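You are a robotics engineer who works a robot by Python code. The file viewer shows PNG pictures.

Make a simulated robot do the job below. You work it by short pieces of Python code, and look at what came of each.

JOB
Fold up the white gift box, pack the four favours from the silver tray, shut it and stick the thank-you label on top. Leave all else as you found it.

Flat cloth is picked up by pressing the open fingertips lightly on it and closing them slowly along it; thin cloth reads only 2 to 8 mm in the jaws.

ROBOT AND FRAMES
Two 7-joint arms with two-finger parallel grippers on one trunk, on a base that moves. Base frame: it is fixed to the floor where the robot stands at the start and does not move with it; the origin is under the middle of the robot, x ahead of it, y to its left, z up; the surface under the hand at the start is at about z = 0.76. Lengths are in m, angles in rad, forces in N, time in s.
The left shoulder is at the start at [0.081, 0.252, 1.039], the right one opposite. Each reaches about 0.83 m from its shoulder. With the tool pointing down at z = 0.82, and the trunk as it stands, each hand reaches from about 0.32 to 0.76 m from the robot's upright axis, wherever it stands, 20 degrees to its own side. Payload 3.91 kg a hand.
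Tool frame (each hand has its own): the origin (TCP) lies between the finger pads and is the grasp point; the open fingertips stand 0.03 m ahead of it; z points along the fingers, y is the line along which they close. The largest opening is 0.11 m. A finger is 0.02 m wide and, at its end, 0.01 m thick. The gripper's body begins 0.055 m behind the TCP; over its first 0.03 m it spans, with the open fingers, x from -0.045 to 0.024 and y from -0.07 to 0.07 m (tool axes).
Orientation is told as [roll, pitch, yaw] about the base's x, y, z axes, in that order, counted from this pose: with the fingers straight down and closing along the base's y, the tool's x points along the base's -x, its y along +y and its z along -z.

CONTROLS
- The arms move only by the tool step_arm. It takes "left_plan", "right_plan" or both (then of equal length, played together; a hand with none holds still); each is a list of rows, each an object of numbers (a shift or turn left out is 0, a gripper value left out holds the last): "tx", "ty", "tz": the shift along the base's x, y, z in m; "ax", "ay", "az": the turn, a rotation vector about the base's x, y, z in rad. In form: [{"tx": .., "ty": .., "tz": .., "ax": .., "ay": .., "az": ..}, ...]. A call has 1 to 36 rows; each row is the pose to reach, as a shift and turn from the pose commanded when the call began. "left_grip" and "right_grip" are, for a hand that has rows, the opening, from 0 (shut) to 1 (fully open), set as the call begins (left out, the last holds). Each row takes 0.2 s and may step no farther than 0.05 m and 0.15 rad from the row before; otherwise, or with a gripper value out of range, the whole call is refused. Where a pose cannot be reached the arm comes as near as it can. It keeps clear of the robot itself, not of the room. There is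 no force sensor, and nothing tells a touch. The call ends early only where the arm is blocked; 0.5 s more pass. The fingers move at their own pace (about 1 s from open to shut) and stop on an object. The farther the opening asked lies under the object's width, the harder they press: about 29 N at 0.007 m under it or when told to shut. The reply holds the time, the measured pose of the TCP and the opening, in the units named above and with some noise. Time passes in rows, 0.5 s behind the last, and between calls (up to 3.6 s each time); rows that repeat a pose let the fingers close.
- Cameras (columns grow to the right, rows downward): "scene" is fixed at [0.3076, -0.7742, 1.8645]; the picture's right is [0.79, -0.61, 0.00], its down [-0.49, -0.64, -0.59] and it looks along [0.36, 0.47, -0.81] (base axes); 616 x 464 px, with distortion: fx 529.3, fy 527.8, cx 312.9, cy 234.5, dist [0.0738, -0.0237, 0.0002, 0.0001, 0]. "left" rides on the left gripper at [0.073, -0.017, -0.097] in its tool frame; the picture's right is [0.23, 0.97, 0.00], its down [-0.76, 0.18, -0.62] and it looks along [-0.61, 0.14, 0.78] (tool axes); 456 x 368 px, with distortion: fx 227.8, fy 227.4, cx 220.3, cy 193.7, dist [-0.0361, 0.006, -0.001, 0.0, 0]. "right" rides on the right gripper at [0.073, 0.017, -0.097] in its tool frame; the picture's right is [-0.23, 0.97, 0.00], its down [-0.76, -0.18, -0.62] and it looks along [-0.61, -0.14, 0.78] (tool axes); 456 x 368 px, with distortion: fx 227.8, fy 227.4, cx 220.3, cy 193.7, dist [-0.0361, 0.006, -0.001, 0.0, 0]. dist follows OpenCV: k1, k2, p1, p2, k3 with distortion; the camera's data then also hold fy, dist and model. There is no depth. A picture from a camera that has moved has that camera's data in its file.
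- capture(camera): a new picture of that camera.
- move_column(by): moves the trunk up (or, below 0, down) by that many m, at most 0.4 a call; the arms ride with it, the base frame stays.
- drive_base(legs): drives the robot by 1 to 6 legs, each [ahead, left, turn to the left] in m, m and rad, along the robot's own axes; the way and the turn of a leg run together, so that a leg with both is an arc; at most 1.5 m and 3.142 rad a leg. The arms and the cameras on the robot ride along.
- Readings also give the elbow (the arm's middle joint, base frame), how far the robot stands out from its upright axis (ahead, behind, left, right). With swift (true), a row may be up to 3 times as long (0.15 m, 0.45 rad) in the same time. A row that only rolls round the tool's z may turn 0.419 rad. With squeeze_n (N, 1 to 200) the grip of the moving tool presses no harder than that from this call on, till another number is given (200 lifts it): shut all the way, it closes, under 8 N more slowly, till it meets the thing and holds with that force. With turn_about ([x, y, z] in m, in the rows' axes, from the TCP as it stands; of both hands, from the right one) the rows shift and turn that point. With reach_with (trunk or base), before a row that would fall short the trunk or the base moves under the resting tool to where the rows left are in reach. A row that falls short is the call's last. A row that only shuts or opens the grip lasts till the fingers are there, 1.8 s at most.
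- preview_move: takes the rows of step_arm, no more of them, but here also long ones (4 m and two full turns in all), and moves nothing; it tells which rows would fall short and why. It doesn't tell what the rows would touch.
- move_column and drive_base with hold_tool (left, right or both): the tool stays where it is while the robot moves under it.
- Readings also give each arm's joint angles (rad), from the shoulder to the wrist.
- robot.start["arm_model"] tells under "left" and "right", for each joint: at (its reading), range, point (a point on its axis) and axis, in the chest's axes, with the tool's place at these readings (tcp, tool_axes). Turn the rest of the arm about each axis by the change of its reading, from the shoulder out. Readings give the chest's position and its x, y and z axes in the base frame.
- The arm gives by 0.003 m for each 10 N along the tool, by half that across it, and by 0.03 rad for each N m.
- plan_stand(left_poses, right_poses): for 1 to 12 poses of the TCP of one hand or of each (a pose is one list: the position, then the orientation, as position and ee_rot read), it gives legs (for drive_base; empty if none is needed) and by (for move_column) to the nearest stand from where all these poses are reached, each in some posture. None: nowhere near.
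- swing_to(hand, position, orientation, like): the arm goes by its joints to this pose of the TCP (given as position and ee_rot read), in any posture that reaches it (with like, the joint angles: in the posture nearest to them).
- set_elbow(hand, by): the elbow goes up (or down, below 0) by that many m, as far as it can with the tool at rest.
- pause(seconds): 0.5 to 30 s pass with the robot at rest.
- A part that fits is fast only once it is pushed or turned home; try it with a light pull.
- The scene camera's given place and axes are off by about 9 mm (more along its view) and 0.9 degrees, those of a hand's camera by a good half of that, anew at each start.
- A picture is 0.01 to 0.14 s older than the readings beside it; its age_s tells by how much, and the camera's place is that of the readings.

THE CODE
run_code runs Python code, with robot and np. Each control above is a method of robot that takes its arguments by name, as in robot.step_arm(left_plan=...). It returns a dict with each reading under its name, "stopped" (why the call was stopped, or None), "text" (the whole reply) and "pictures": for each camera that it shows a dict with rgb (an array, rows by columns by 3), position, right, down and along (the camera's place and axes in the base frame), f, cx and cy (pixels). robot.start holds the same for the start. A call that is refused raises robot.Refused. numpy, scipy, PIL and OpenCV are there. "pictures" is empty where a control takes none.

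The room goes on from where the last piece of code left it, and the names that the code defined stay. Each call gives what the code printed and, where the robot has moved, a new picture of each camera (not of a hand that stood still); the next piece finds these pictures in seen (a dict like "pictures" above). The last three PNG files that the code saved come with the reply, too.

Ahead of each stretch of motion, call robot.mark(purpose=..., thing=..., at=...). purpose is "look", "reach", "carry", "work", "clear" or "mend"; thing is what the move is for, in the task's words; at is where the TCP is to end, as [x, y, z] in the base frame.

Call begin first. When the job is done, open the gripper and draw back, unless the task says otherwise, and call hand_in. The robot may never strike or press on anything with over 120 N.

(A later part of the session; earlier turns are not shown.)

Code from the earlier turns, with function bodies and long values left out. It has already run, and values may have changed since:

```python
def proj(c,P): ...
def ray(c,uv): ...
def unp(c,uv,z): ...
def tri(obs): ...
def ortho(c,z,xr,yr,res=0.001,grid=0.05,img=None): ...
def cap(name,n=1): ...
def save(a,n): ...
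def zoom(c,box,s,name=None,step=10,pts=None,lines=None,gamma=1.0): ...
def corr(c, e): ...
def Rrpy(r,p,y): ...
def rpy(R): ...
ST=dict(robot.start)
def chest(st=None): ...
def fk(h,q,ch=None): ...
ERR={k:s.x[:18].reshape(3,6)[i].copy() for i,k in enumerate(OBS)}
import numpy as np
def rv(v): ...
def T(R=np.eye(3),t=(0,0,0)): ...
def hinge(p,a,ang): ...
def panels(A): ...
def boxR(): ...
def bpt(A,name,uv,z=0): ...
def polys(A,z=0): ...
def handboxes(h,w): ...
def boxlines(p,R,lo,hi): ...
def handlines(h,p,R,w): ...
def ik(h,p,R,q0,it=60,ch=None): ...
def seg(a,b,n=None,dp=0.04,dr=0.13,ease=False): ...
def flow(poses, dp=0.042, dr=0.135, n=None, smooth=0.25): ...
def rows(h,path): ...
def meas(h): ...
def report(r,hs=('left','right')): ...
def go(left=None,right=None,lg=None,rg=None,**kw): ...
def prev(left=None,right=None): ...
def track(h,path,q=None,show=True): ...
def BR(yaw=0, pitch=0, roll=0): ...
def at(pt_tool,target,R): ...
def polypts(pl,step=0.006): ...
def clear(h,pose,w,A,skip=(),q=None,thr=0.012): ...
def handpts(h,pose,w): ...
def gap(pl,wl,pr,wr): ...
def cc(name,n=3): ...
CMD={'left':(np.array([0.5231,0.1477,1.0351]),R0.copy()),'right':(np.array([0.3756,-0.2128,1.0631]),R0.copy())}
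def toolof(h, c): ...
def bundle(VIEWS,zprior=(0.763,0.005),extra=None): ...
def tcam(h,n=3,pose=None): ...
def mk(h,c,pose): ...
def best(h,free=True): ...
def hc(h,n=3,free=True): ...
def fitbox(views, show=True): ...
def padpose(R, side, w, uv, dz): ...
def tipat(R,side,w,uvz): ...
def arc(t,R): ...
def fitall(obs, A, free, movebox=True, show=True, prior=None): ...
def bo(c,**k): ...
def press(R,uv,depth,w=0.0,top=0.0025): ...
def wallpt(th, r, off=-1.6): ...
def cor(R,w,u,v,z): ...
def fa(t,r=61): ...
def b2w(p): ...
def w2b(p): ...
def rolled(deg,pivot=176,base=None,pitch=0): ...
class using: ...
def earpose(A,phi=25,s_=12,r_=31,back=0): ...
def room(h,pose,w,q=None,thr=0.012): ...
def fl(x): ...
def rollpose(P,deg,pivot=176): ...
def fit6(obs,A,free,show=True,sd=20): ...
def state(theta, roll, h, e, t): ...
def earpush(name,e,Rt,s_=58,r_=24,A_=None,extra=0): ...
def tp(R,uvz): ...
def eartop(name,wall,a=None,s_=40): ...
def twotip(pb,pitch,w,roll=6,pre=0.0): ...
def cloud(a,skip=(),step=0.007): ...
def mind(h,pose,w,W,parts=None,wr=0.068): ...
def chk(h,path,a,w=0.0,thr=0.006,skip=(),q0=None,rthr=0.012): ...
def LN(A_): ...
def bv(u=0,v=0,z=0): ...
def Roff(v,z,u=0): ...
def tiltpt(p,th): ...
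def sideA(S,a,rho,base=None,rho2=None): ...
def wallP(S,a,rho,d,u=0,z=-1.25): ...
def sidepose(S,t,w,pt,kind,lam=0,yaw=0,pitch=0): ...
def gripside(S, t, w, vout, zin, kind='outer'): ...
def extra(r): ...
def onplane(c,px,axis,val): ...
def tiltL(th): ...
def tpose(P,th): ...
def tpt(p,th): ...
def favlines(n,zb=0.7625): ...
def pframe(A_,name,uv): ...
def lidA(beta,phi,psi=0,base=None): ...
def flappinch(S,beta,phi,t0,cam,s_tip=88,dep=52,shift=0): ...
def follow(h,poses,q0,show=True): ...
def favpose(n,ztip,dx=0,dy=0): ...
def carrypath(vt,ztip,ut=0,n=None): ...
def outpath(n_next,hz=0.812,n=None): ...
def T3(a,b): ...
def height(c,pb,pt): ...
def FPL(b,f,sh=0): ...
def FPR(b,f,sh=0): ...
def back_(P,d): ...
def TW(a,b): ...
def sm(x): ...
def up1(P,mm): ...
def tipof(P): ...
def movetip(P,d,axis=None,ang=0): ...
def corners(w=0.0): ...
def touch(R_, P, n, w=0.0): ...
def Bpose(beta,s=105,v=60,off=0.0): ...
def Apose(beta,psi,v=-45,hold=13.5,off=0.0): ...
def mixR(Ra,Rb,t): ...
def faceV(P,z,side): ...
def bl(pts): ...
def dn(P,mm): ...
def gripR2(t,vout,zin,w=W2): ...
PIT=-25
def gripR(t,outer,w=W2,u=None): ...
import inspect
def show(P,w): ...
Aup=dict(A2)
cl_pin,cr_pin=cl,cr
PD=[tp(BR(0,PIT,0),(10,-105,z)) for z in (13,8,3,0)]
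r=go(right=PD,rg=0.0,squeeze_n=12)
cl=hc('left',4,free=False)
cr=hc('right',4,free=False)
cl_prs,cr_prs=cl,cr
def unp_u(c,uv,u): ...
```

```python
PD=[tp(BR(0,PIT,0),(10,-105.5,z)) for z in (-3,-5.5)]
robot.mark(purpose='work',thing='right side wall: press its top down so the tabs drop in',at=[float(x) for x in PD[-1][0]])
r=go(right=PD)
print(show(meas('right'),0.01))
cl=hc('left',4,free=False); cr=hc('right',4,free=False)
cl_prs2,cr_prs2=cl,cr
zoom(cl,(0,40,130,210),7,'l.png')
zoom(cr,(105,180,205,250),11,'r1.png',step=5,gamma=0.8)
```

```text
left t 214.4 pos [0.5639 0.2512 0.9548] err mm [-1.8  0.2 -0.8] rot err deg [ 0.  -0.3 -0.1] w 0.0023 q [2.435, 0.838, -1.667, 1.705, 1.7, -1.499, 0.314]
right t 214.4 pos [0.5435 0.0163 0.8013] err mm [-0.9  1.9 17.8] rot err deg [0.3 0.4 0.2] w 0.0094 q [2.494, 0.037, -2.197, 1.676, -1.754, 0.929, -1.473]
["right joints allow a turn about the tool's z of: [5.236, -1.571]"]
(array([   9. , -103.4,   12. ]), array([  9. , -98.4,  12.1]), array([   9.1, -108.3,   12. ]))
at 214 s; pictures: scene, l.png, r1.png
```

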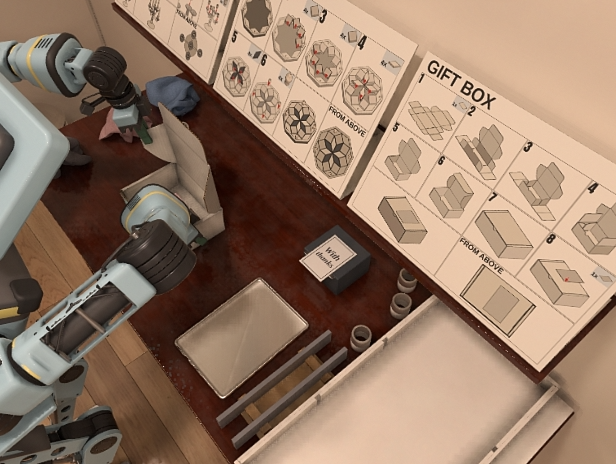

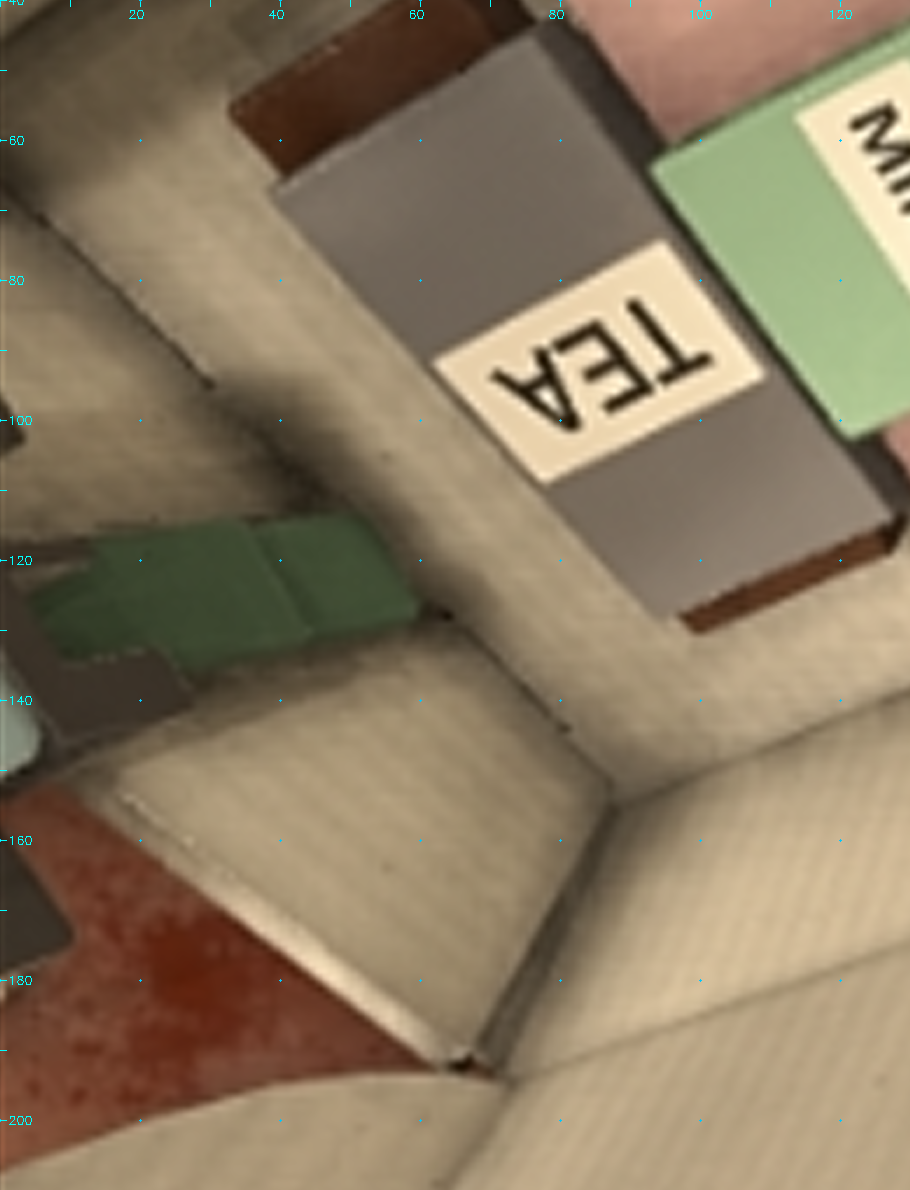

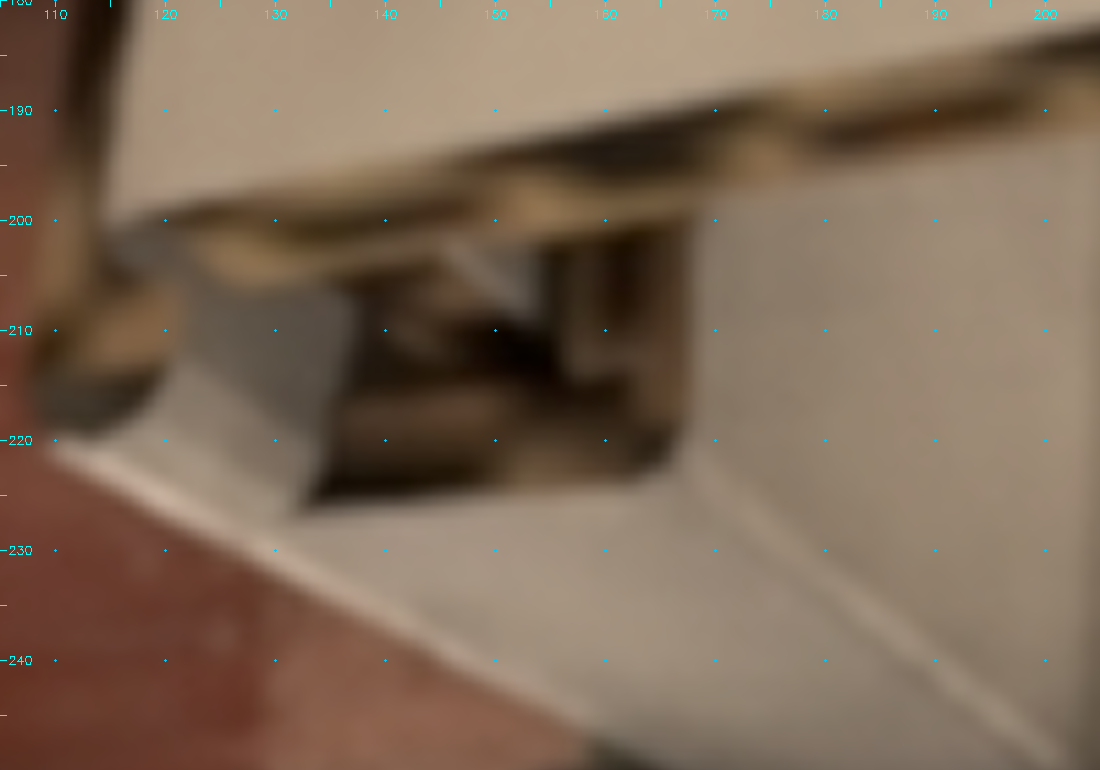

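```python
PU=[CMD['right']]+[tp(BR(0,PIT,0),(10,-104.5,z)) for z in (4,13,20)]
robot.mark(purpose='clear',thing='right side wall of the gift box',at=[float(x) for x in PU[-1][0]])
r=go(right=PU,rg=0.022/0.11,squeeze_n=200)
print(show(meas('right'),0.022))
cl=hc('left',4,free=False); cr=hc('right',4,free=True)
cl_rel,cr_rel=cl,cr
zoom(cl,(0,40,130,210),7,'l.png')
zoom(cr,(105,135,205,205),11,'r1.png',step=5,gamma=0.8)
```

```text
left t 215.8 pos [0.5661 0.2518 0.9567] err mm [0.4 0.8 1.1] rot err deg [-0.1 -0.  -0. ] w 0.0023 q [2.429, 0.838, -1.669, 1.703, 1.702, -1.497, 0.314]
right t 215.8 pos [0.5448 0.0156 0.8083] err mm [ 0.5  0.2 -0.9] rot err deg [0.2 0.  0.2] w 0.0223 q [2.52, 0.037, -2.201, 1.695, -1.749, 0.927, -1.461]
["right joints allow a turn about the tool's z of: [5.236, -1.571]"]
(array([  10.5, -104.2,   19.1]), array([ 10.4, -93.3,  19.1]), array([  10.5, -115.1,   19. ]))
at 216 s; pictures: scene, right, l.png, r1.png
```

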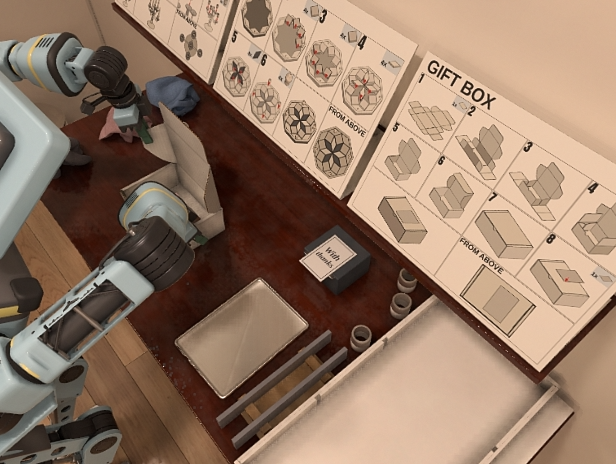

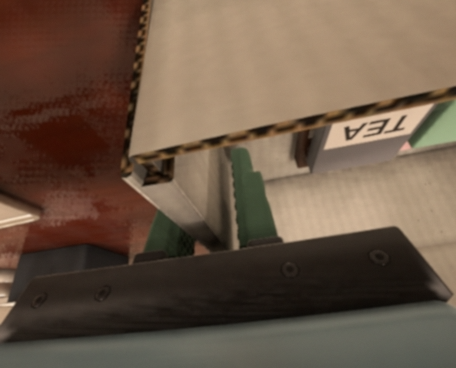

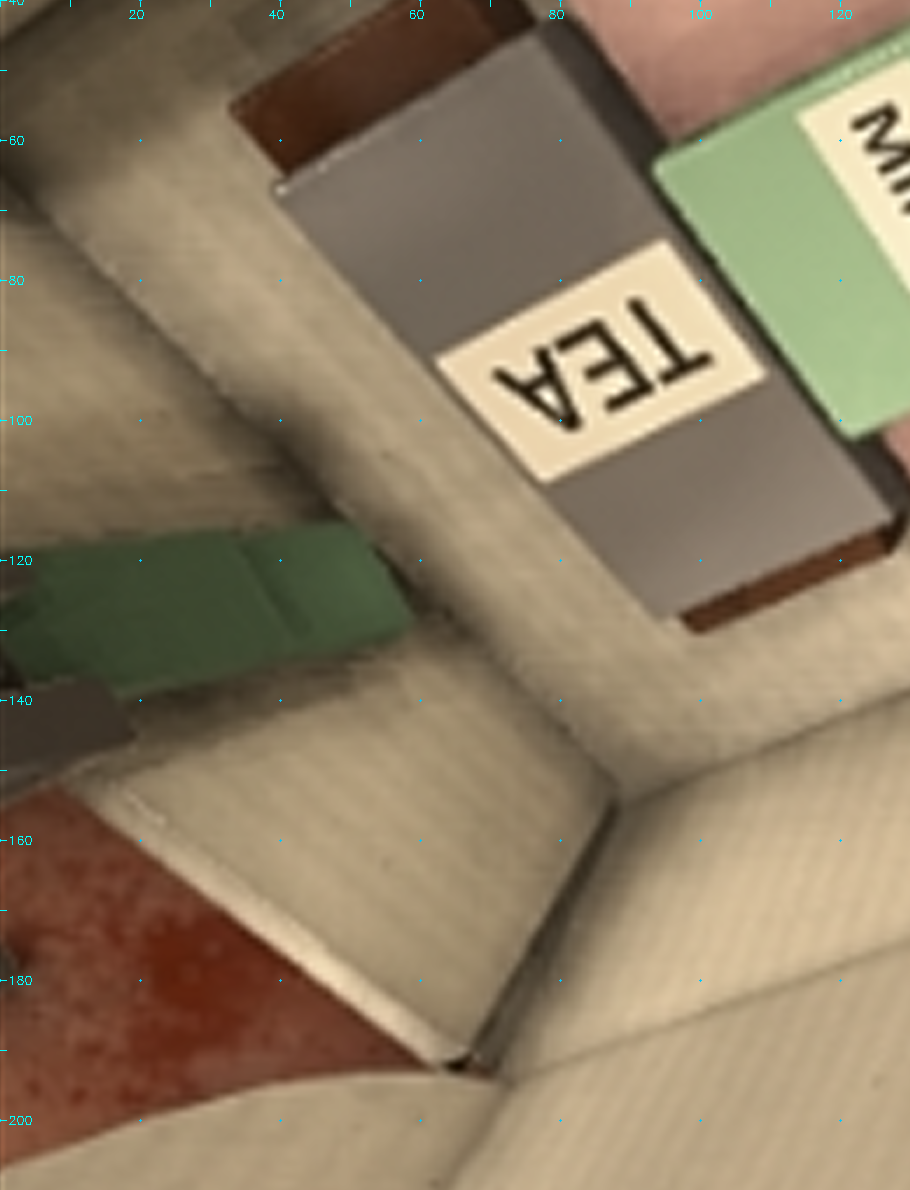

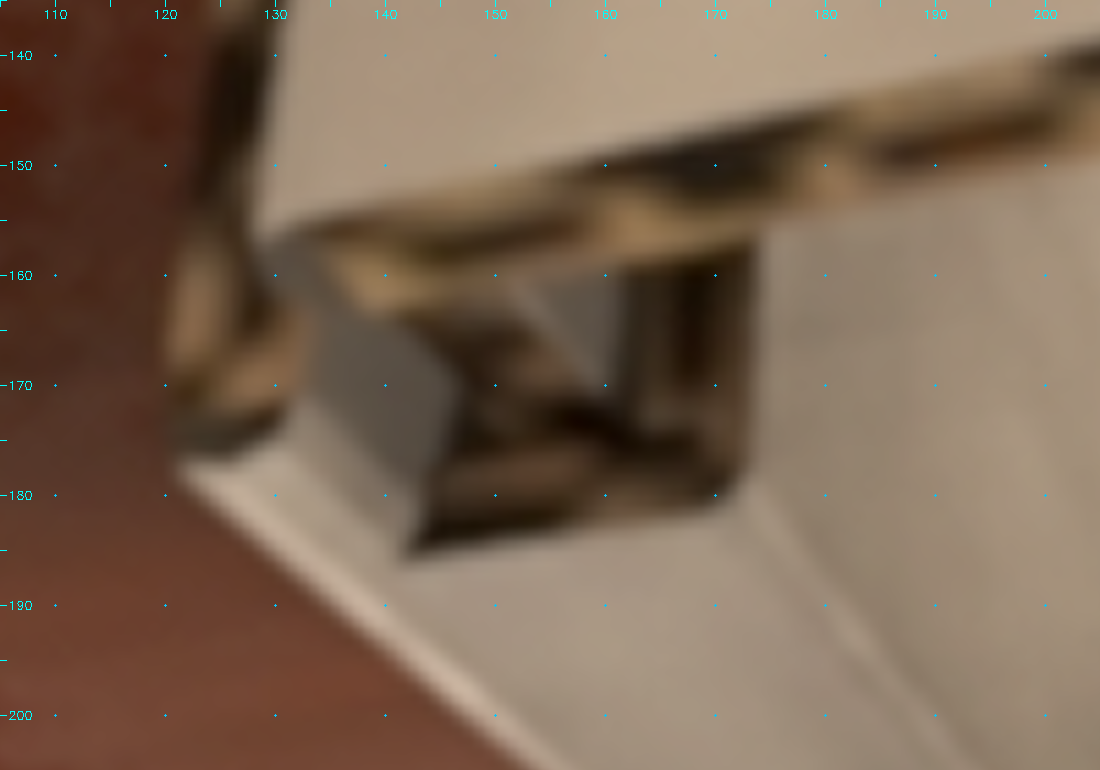

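```python
Aup.update(oR=90,rR=90,iR=90,eFR=90,eBR=90)
q0=np.array(ST['right_joint angles'])
for roll,pit,yaw in [(15,-20,0),(20,-20,0),(25,-20,0),(30,-20,0),(35,-20,0),(20,-10,0),(25,-10,0),(30,-10,0),(20,0,0),(25,0,0),(30,0,0)]:
    R_=BR(yaw,pit,roll)
    H=tp(R_,(-30,101,100)); 
    pth=flow([CMD['right'],tp(BR(0,PIT,0),(10,-104.5,92)),tp(mixR(BR(0,PIT,0),R_,0.6),(-15,0,108)),H],n=14)+[tp(R_,(-30,101,70))]
    t=robot.preview_move(right_plan=rows('right',pth))['text']
    print(roll,pit,yaw,t[:260].replace('\n',' | '))
```

```text
15 -20 0 every row is in reach
20 -20 0 every row is in reach
25 -20 0 every row is in reach
30 -20 0 every row is in reach
35 -20 0 every row is in reach
20 -10 0 every row is in reach
25 -10 0 every row is in reach
30 -10 0 every row is in reach
20 0 0 every row is in reach
25 0 0 every row is in reach
30 0 0 every row is in reach
at 216 s; pictures: scene
```

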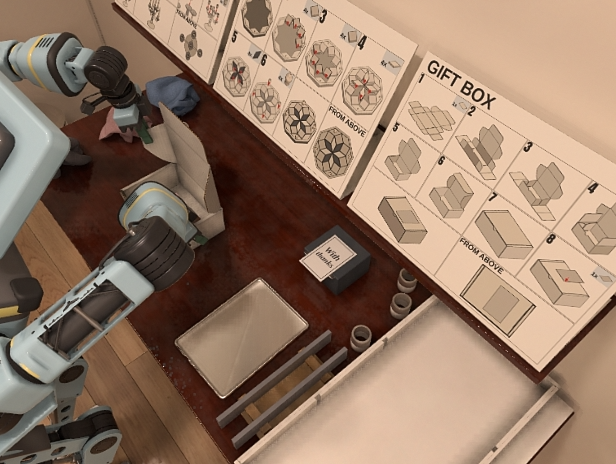

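```python
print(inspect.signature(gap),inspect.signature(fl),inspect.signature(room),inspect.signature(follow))
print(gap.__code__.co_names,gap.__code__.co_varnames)
qL=np.array(ST['left_joint angles'])
for roll,pit in [(15,-20),(22,-20),(30,-20),(22,-12)]:
    R_=BR(0,pit,roll)
    H=tp(R_,(-30,101,100)); 
    pth=flow([CMD['right'],tp(BR(0,PIT,0),(10,-104.5,92)),tp(mixR(BR(0,PIT,0),R_,0.6),(-15,0,108)),H],n=14)+[tp(R_,(-30,101,82))]
    q=q0.copy(); out=[]
    for P in pth:
        q,e=ik('right',P[0],P[1],q)
    print(roll,pit,np.round(q,2),e)
    try:
        print(' gap',gap(CMD['left'],0.002,qL,pth[-1],0.022,q))
    except Exception as ex: print(ex)
    print(' ',clear('right',pth[-1],0.022,Aup,q=q,thr=0.04))
```

```text
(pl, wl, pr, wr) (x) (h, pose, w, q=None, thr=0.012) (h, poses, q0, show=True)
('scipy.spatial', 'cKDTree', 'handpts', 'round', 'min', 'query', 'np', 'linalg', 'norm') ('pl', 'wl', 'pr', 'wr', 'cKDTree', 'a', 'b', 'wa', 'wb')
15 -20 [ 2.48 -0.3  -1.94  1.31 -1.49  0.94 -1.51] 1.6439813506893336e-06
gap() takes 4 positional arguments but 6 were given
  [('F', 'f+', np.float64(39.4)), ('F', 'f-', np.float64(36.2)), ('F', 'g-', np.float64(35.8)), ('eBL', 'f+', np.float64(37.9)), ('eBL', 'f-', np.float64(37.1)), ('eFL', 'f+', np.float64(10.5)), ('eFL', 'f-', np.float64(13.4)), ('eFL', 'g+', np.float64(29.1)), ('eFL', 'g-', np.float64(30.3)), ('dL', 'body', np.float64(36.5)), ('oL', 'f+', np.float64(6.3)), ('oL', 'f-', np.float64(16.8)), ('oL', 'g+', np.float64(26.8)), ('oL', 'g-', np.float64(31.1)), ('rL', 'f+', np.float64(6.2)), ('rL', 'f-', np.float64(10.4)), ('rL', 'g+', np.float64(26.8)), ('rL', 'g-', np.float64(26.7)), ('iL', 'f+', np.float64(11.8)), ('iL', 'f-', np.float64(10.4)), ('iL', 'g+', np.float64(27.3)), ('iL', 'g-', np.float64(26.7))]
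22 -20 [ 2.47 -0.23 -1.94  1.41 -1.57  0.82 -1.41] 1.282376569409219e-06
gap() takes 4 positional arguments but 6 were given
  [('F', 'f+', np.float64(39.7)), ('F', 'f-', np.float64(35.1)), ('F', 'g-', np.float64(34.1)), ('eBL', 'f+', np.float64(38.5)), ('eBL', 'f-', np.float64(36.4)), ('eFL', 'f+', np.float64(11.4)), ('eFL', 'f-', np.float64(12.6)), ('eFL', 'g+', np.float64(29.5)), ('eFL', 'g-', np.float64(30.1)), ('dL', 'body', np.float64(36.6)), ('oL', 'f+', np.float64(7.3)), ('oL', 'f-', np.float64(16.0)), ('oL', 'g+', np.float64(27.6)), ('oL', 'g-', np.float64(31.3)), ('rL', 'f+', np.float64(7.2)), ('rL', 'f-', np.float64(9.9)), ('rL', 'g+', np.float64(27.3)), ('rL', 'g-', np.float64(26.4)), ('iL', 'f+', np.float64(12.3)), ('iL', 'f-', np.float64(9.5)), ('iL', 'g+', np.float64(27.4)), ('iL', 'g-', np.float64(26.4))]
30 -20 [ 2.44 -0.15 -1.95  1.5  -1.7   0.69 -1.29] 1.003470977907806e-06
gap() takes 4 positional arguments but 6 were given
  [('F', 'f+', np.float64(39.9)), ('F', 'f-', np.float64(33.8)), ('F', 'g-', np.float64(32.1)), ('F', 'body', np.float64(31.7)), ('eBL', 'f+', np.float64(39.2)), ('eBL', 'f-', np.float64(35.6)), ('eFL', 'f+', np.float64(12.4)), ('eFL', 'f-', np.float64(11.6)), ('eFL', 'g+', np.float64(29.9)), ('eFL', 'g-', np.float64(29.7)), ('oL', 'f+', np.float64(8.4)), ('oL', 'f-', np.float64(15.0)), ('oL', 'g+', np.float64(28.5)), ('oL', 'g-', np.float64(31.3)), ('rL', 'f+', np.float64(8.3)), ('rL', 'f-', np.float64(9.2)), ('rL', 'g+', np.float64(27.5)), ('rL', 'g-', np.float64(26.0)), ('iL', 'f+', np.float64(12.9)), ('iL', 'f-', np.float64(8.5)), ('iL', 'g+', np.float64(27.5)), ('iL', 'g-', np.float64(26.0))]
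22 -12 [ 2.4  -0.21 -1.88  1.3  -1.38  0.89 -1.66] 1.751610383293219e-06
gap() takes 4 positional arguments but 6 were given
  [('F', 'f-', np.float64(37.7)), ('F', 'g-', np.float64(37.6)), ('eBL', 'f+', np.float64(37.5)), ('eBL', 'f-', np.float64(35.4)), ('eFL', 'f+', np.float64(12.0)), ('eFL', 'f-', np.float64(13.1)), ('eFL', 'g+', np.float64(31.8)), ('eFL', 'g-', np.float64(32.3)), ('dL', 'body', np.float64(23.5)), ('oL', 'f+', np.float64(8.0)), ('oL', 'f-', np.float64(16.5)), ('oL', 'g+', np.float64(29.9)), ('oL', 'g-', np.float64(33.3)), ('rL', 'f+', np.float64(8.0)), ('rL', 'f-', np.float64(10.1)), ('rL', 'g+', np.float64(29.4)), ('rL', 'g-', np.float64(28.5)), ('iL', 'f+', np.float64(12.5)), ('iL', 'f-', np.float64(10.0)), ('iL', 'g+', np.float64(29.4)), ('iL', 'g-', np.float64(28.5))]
at 216 s; pictures: none, as the robot has not moved
```

```python
for roll,pit,u in [(15,-20,-30),(20,-20,-30),(20,-20,-40),(25,-20,-35),(20,-25,-35)]:
    R_=BR(0,pit,roll)
    H=tp(R_,(u,98,100)); 
    pth=flow([CMD['right'],tp(BR(0,PIT,0),(10,-104.5,96)),tp(mixR(BR(0,PIT,0),R_,0.6),(-15,0,108)),H],n=12,smooth=0.15)
    print(roll,pit,u,gap(CMD['left'],0.002,pth[-1],0.022),gap(CMD['left'],0.002,tp(R_,(u,101,82)),0.022))
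print([tuple(show(P,0)[0]) for P in pth])
```

```text
15 -20 -30 4.4 5.7
20 -20 -30 2.2 5.9
20 -20 -40 7.3 14.7
25 -20 -35 2.5 10.5
20 -25 -35 13.7 21.7
[(np.float64(10.0), np.float64(-104.5), np.float64(34.2)), (np.float64(10.0), np.float64(-104.5), np.float64(60.0)), (np.float64(9.8), np.float64(-103.7), np.float64(85.2)), (np.float64(6.2), np.float64(-88.5), np.float64(97.6)), (np.float64(-0.0), np.float64(-62.6), np.float64(100.7)), (np.float64(-6.2), np.float64(-36.6), np.float64(103.7)), (np.float64(-12.5), np.float64(-10.5), np.float64(106.6)), (np.float64(-18.2), np.float64(15.6), np.float64(106.7)), (np.float64(-23.5), np.float64(41.8), np.float64(104.5)), (np.float64(-28.9), np.float64(67.9), np.float64(102.4)), (np.float64(-33.1), np.float64(88.8), np.float64(100.7)), (np.float64(-35.0), np.float64(98.0), np.float64(100.0))]
at 216 s; pictures: none, as the robot has not moved
```

```python
for roll,pit,u in [(20,-25,-45),(20,-30,-35),(20,-30,-45),(25,-30,-40),(30,-25,-45),(20,-35,-35),(15,-30,-45)]:
    R_=BR(0,pit,roll)
    H=tp(R_,(u,98,97)); 
    pth=flow([CMD['right'],tp(BR(0,PIT,0),(10,-104.5,96)),tp(mixR(BR(0,PIT,0),R_,0.6),(-22,0,104)),H],n=12,smooth=0.15)
    t=robot.preview_move(right_plan=rows('right',pth+[tp(R_,(u,101,70))]))['text']
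    print(roll,pit,u,min(gap(CMD['left'],0.002,P,0.022) for P in pth),gap(CMD['left'],0.002,tp(R_,(u,101,84)),0.022),t[:120],[ (a,b,float(c)) for a,b,c in clear('right',tp(R_,(u,101,84)),0.0,Aup,thr=0.025) if a in('F','dL','lid')])
```

```text
20 -25 -45 13.8 29.8 every row is in reach [('F', 'f+', 24.0), ('F', 'f-', 22.5), ('F', 'g-', 23.3)]
20 -30 -35 16.4 32.6 every row is in reach []
20 -30 -45 18.2 41.0 every row is in reach [('F', 'f+', 23.0), ('F', 'f-', 21.3), ('F', 'g-', 21.1)]
25 -30 -40 16.9 34.8 every row is in reach [('F', 'f-', 24.9), ('F', 'g-', 23.3)]
30 -25 -45 14.9 27.3 every row is in reach [('F', 'f+', 23.8), ('F', 'f-', 21.5), ('F', 'g-', 20.2)]
20 -35 -35 20.7 43.4 every row is in reach []
15 -30 -45 15.6 42.5 every row is in reach [('F', 'f+', 23.1), ('F', 'f-', 21.9), ('F', 'g-', 22.6)]
at 216 s; pictures: scene
```

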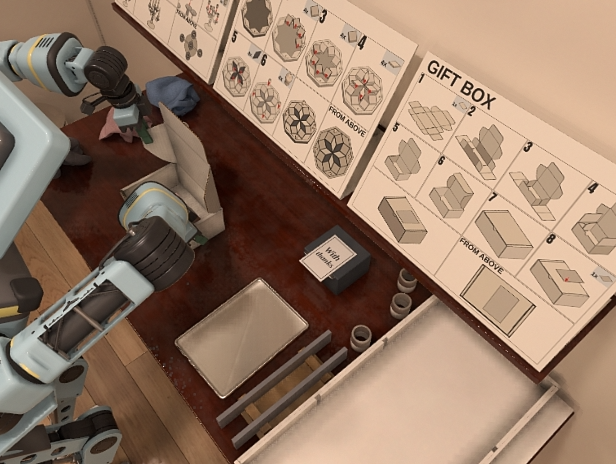

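```python
RL=BR(0,-30,20)
H=tp(RL,(-40,92,97))
pth=flow([CMD['right'],tp(BR(0,-26,0),(-2,-104.5,96)),tp(BR(0,-30,12),(-38,-20,101)),H],n=11,smooth=0.15)
for P in pth: print(show(P,0)[0],gap(CMD['left'],0.002,P,0.022),[ (a,b,float(c)) for a,b,c in clear('right',P,0.022,Aup,thr=0.008)])
print(robot.preview_move(right_plan=rows('right',pth))['text'][:200])
```

```text
[   7.6 -104.5   35.2] 121.9 [('oR', 'f-', 7.5), ('oR', 'g-', 7.5), ('rR', 'g+', 8.0), ('rR', 'g-', 7.5), ('iR', 'f+', 8.0), ('iR', 'g+', 8.0)]
[   3.2 -104.5   62.8] 112.4 [('oR', 'f-', 7.5), ('rR', 'f+', 8.0), ('rR', 'f-', 7.5), ('iR', 'f+', 8.0)]
[  -1.6 -102.8   88.7] 99.5 []
[-11.2 -82.9  97.2] 88.5 []
[-22.8 -55.7  98.7] 78.7 []
[-33.9 -28.5 100.3] 68.2 []
[-3.830e+01 -1.000e-01  1.002e+02] 51.6 []
[-38.9  29.2  99.2] 32.8 []
[-39.4  58.4  98.1] 23.8 []
[-39.8  81.8  97.3] 27.4 []
[-40.  92.  97.] 28.8 []
every row is in reach
at 216 s; pictures: scene
```

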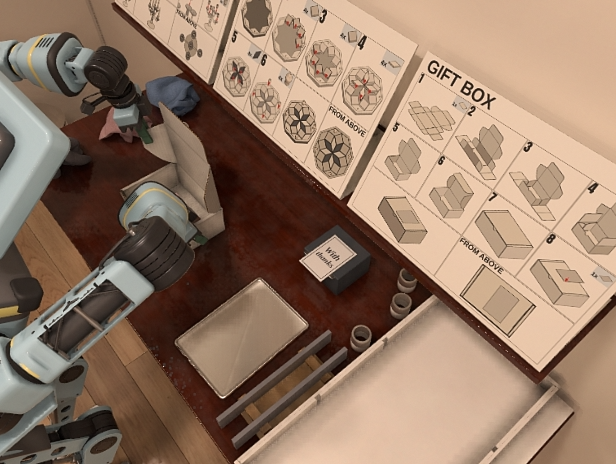

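```python
pth=flow([CMD['right'],tp(BR(0,-26,0),(-2,-104.5,102)),tp(BR(0,-30,12),(-38,-20,101)),H],n=11,smooth=0.15)
robot.mark(purpose='reach',thing='left side wall: its top, to press the tabs home',at=[float(x) for x in H[0]])
r=go(right=pth)
cs=corr(cap('scene',3),ERR['scene'])
cl=hc('left',4,free=False); cr=hc('right',4,free=True)
zoom(cl,(0,0,240,230),4.5,'l.png',lines=LN(Aup))
zoom(cr,(0,0,456,368),2.5,'r.png',lines=LN(Aup))
zoom(cr,(130,0,330,200),5,'r2.png')
```

```text
left t 219.2 pos [0.5661 0.2518 0.9565] err mm [0.4 0.8 0.9] rot err deg [-0.1 -0.  -0. ] w 0.0023 q [2.435, 0.838, -1.667, 1.703, 1.703, -1.501, 0.314]
right t 219.2 pos [0.4808 0.202  0.8837] err mm [ 0.7  1.1 -0.4] rot err deg [-0.1  0.1  0.1] w 0.0223 q [2.29, -0.171, -1.712, 1.557, -2.028, 1.173, -1.236]
["right joints allow a turn about the tool's z of: [4.014, -0.524]"]
at 219 s; pictures: scene, right, l.png, r.png, r2.png
```

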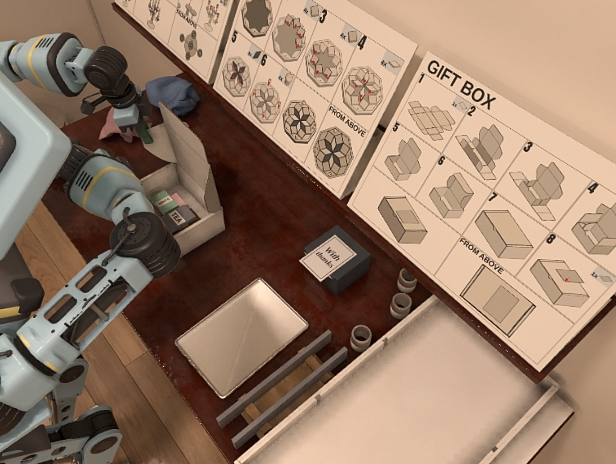

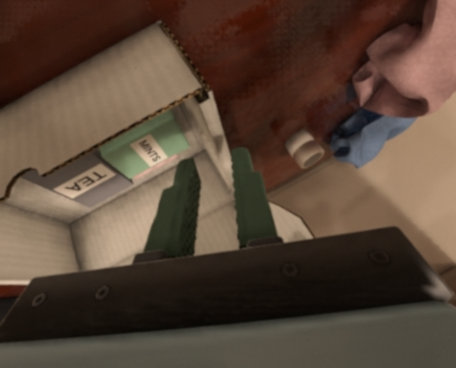

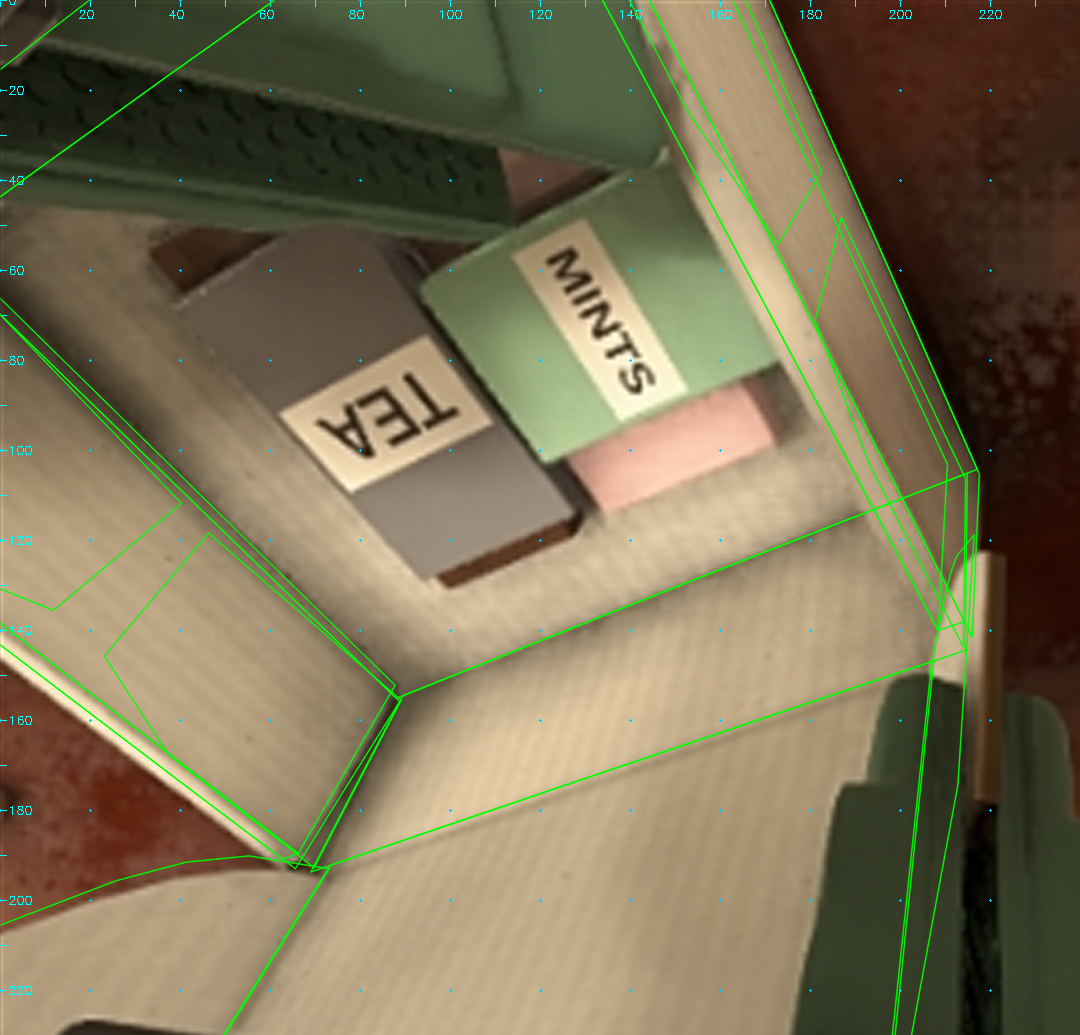

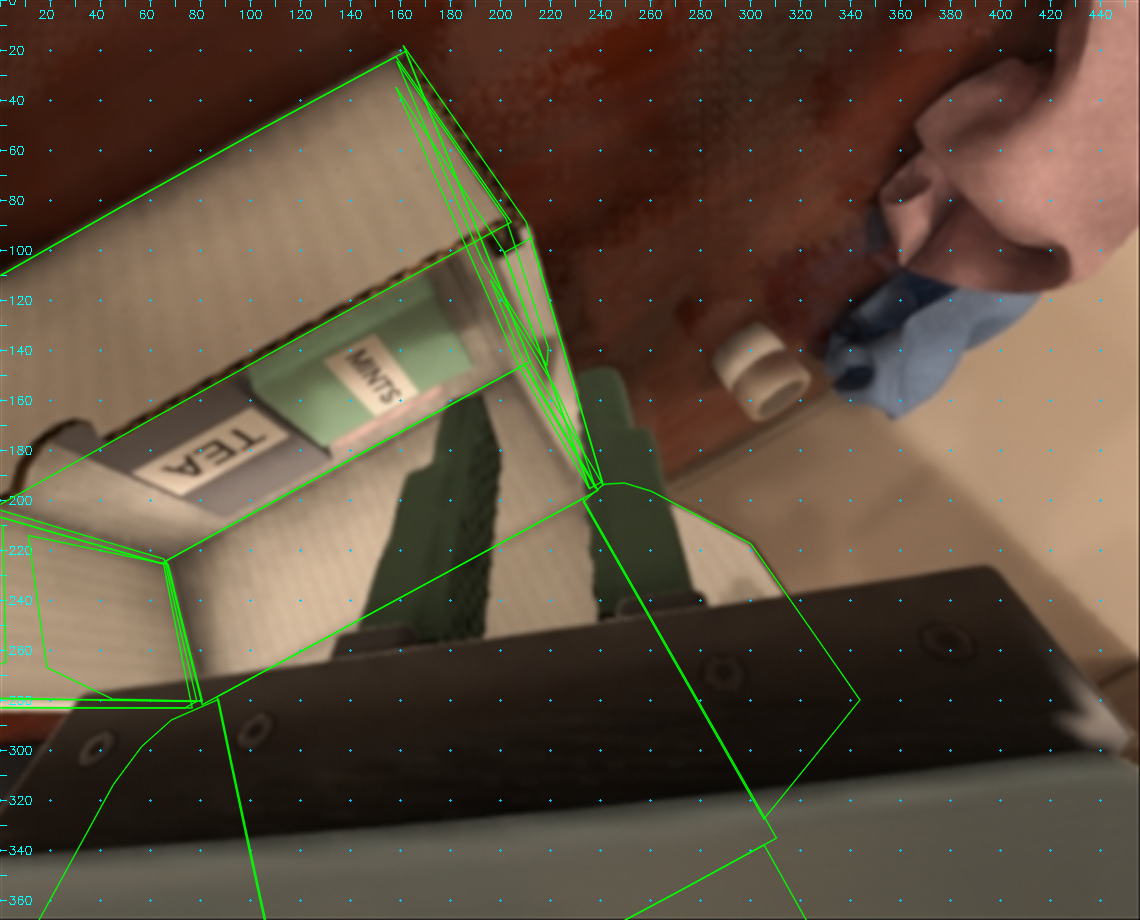

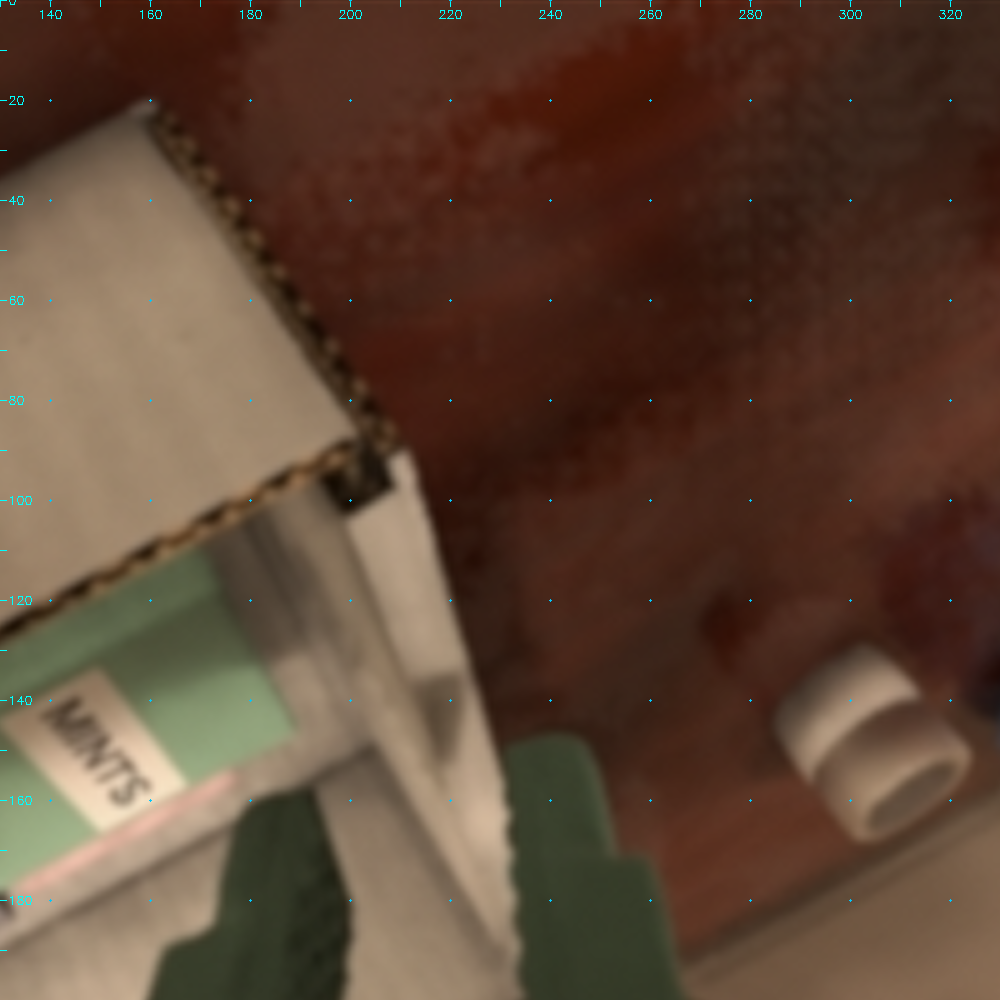

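```python
cr=hc('right',10,free=True)
zoom(cr,(180,78,225,118),24,'r2.png',step=5,gamma=0.8)
for a,b in [((198.7,103),(208.5,98))]:
    a,b=unp_u(cr,a,-70.5),unp_u(cr,b,-70.5); print(np.round(a,2),np.round(b,2),np.degrees(np.arctan2(a[2]-b[2],b[1]-a[1])))
for z in (75.5,77.7): print(z,proj(cr,b2w(np.array([-70.5,100.5,z]))),proj(cr,b2w(np.array([-70.5,106.8,75.5]))))
```

```text
[-70.5   99.95  75.42] [-70.5  106.    75.59] -1.5964079513317235
75.5 [199.63742911 102.62053192] [209.71330302  97.21316063]
77.7 [201.26089144 105.18258955] [209.71330302  97.21316063]
at 219 s; pictures: r2.png
```

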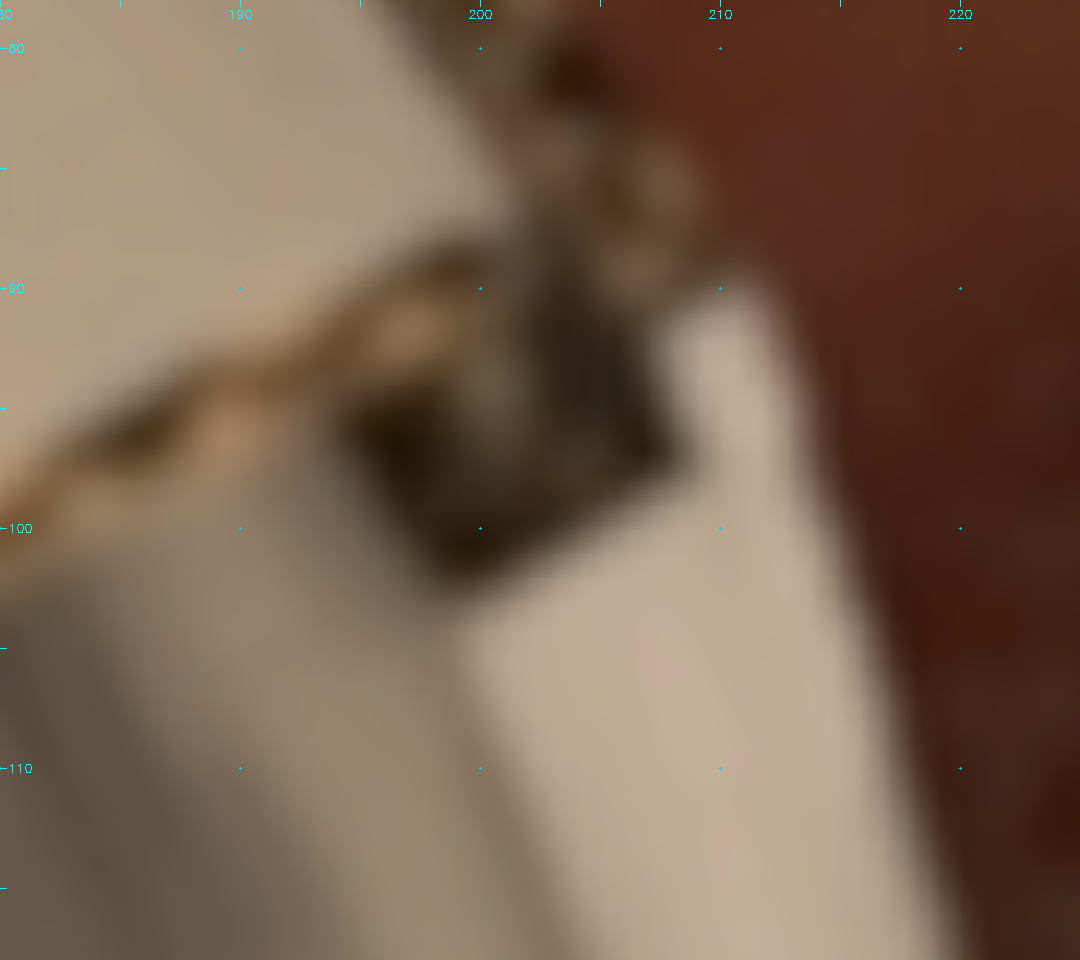

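```python
C0=np.array([-40,101.0,80.5]); dpr=np.array([1.7,1.2,-7.4])*1.25
pth=[tp(RL,(-40,97,92)),tp(RL,(-40,100,86)),tp(RL,C0),tp(RL,C0+dpr*0.5),tp(RL,C0+dpr)]
robot.mark(purpose='work',thing='left side wall: press its top down',at=[float(x) for x in pth[-1][0]])
r=go(right=pth,rg=0.0)
print(show(meas('right'),0.0))
cl=hc('left',4,free=False); cr=hc('right',6,free=False)
zoom(cl,(0,0,240,230),4.5,'l.png')
zoom(cr,(130,30,330,230),5,'r2.png')
```

```text
left t 220.4 pos [0.5654 0.2513 0.9547] err mm [-0.3  0.3 -0.9] rot err deg [-0.2 -0.4  0.3] w 0.0023 q [2.433, 0.84, -1.669, 1.705, 1.698, -1.494, 0.319]
right t 220.4 pos [0.4797 0.2091 0.8698] err mm [-1.8 -2.5 11.7] rot err deg [ 0.4 -0.3  0.2] w 0.0 q [2.262, -0.201, -1.735, 1.52, -2.061, 1.152, -1.223]
["right joints allow a turn about the tool's z of: [3.84, -0.175]"]
(array([-39.7, 100.3,  83. ]), array([-39.7, 100.3,  83. ]), array([-39.7, 100.3,  83. ]))
at 220 s; pictures: scene, right, l.png, r2.png
```

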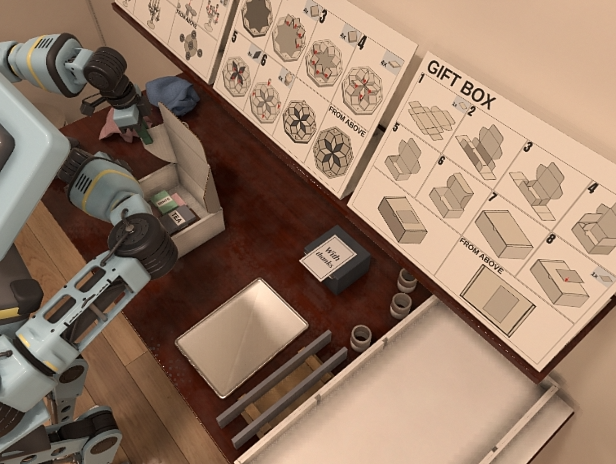

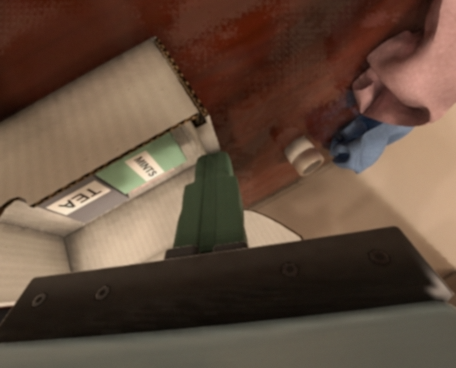

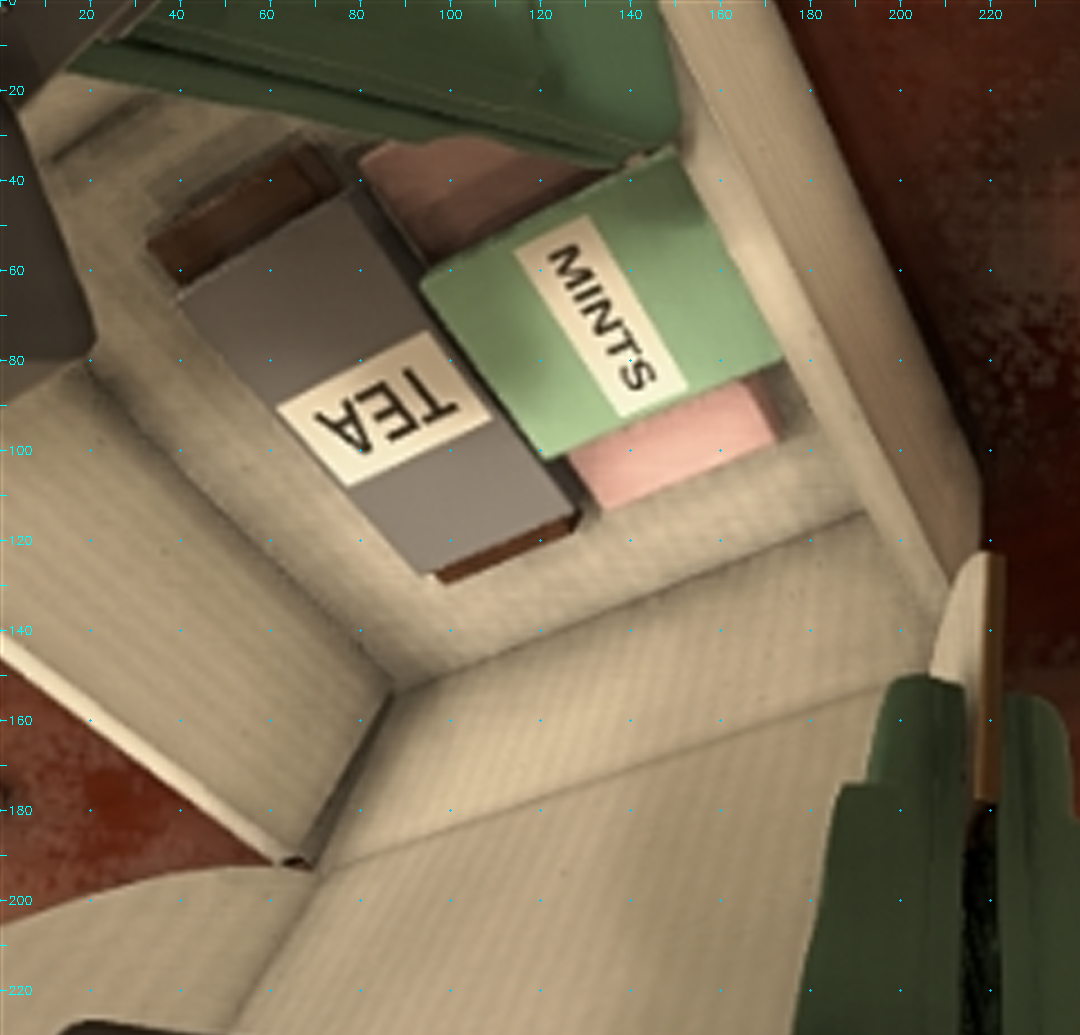

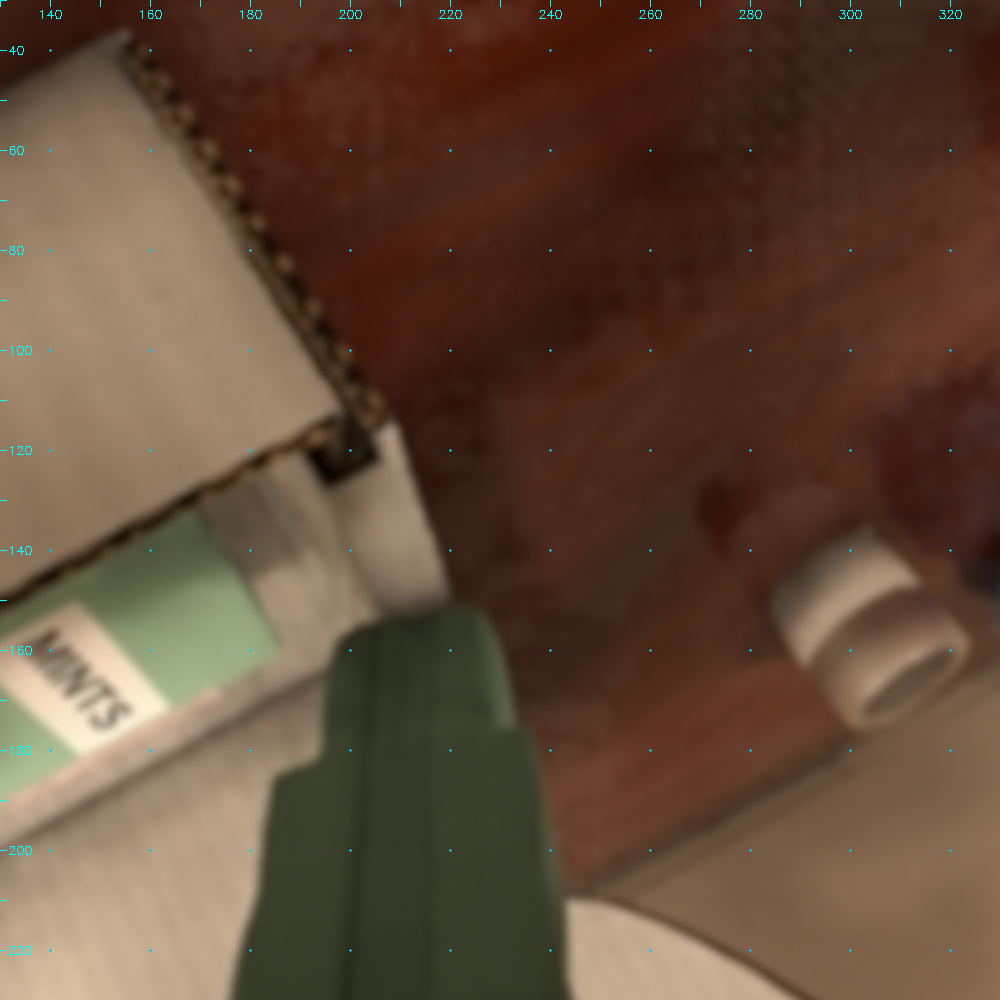

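```python
cs=corr(cap('scene',6),ERR['scene'])
zoom(cs,(120,90,250,230),8,'s.png',step=10)
zoom(cs,(120,90,250,230),8,'s2.png',step=10,lines=LN(Aup))
PR=FPR(2,50); print('FPR',np.round(w2b(PR[0]),1),show(PR,0.024)); print(np.round(PR[1],2))
PLn=FPL(2,60); print('FPL',np.round(w2b(PLn[0]),1),'cmd',np.round(w2b(CMD['left'][0]),1)); print(np.round(PLn[1],3)); print(np.round(CMD['left'][1],3))
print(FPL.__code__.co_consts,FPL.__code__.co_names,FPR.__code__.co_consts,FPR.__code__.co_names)
print(lidA(2,50))
```

```text
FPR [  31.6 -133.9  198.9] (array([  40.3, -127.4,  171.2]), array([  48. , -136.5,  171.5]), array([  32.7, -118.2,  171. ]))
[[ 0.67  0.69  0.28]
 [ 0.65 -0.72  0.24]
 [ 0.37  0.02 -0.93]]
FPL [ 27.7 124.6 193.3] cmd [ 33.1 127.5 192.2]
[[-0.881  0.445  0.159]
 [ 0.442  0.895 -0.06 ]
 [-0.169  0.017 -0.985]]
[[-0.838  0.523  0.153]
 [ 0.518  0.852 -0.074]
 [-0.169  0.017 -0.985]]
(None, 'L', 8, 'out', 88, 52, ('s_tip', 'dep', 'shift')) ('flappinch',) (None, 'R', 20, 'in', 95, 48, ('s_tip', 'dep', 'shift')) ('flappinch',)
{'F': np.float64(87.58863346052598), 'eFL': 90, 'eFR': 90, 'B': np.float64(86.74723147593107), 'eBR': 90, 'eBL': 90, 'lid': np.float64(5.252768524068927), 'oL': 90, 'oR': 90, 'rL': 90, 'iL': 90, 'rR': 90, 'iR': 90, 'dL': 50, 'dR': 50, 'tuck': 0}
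at 220 s; pictures: s.png, s2.png
```

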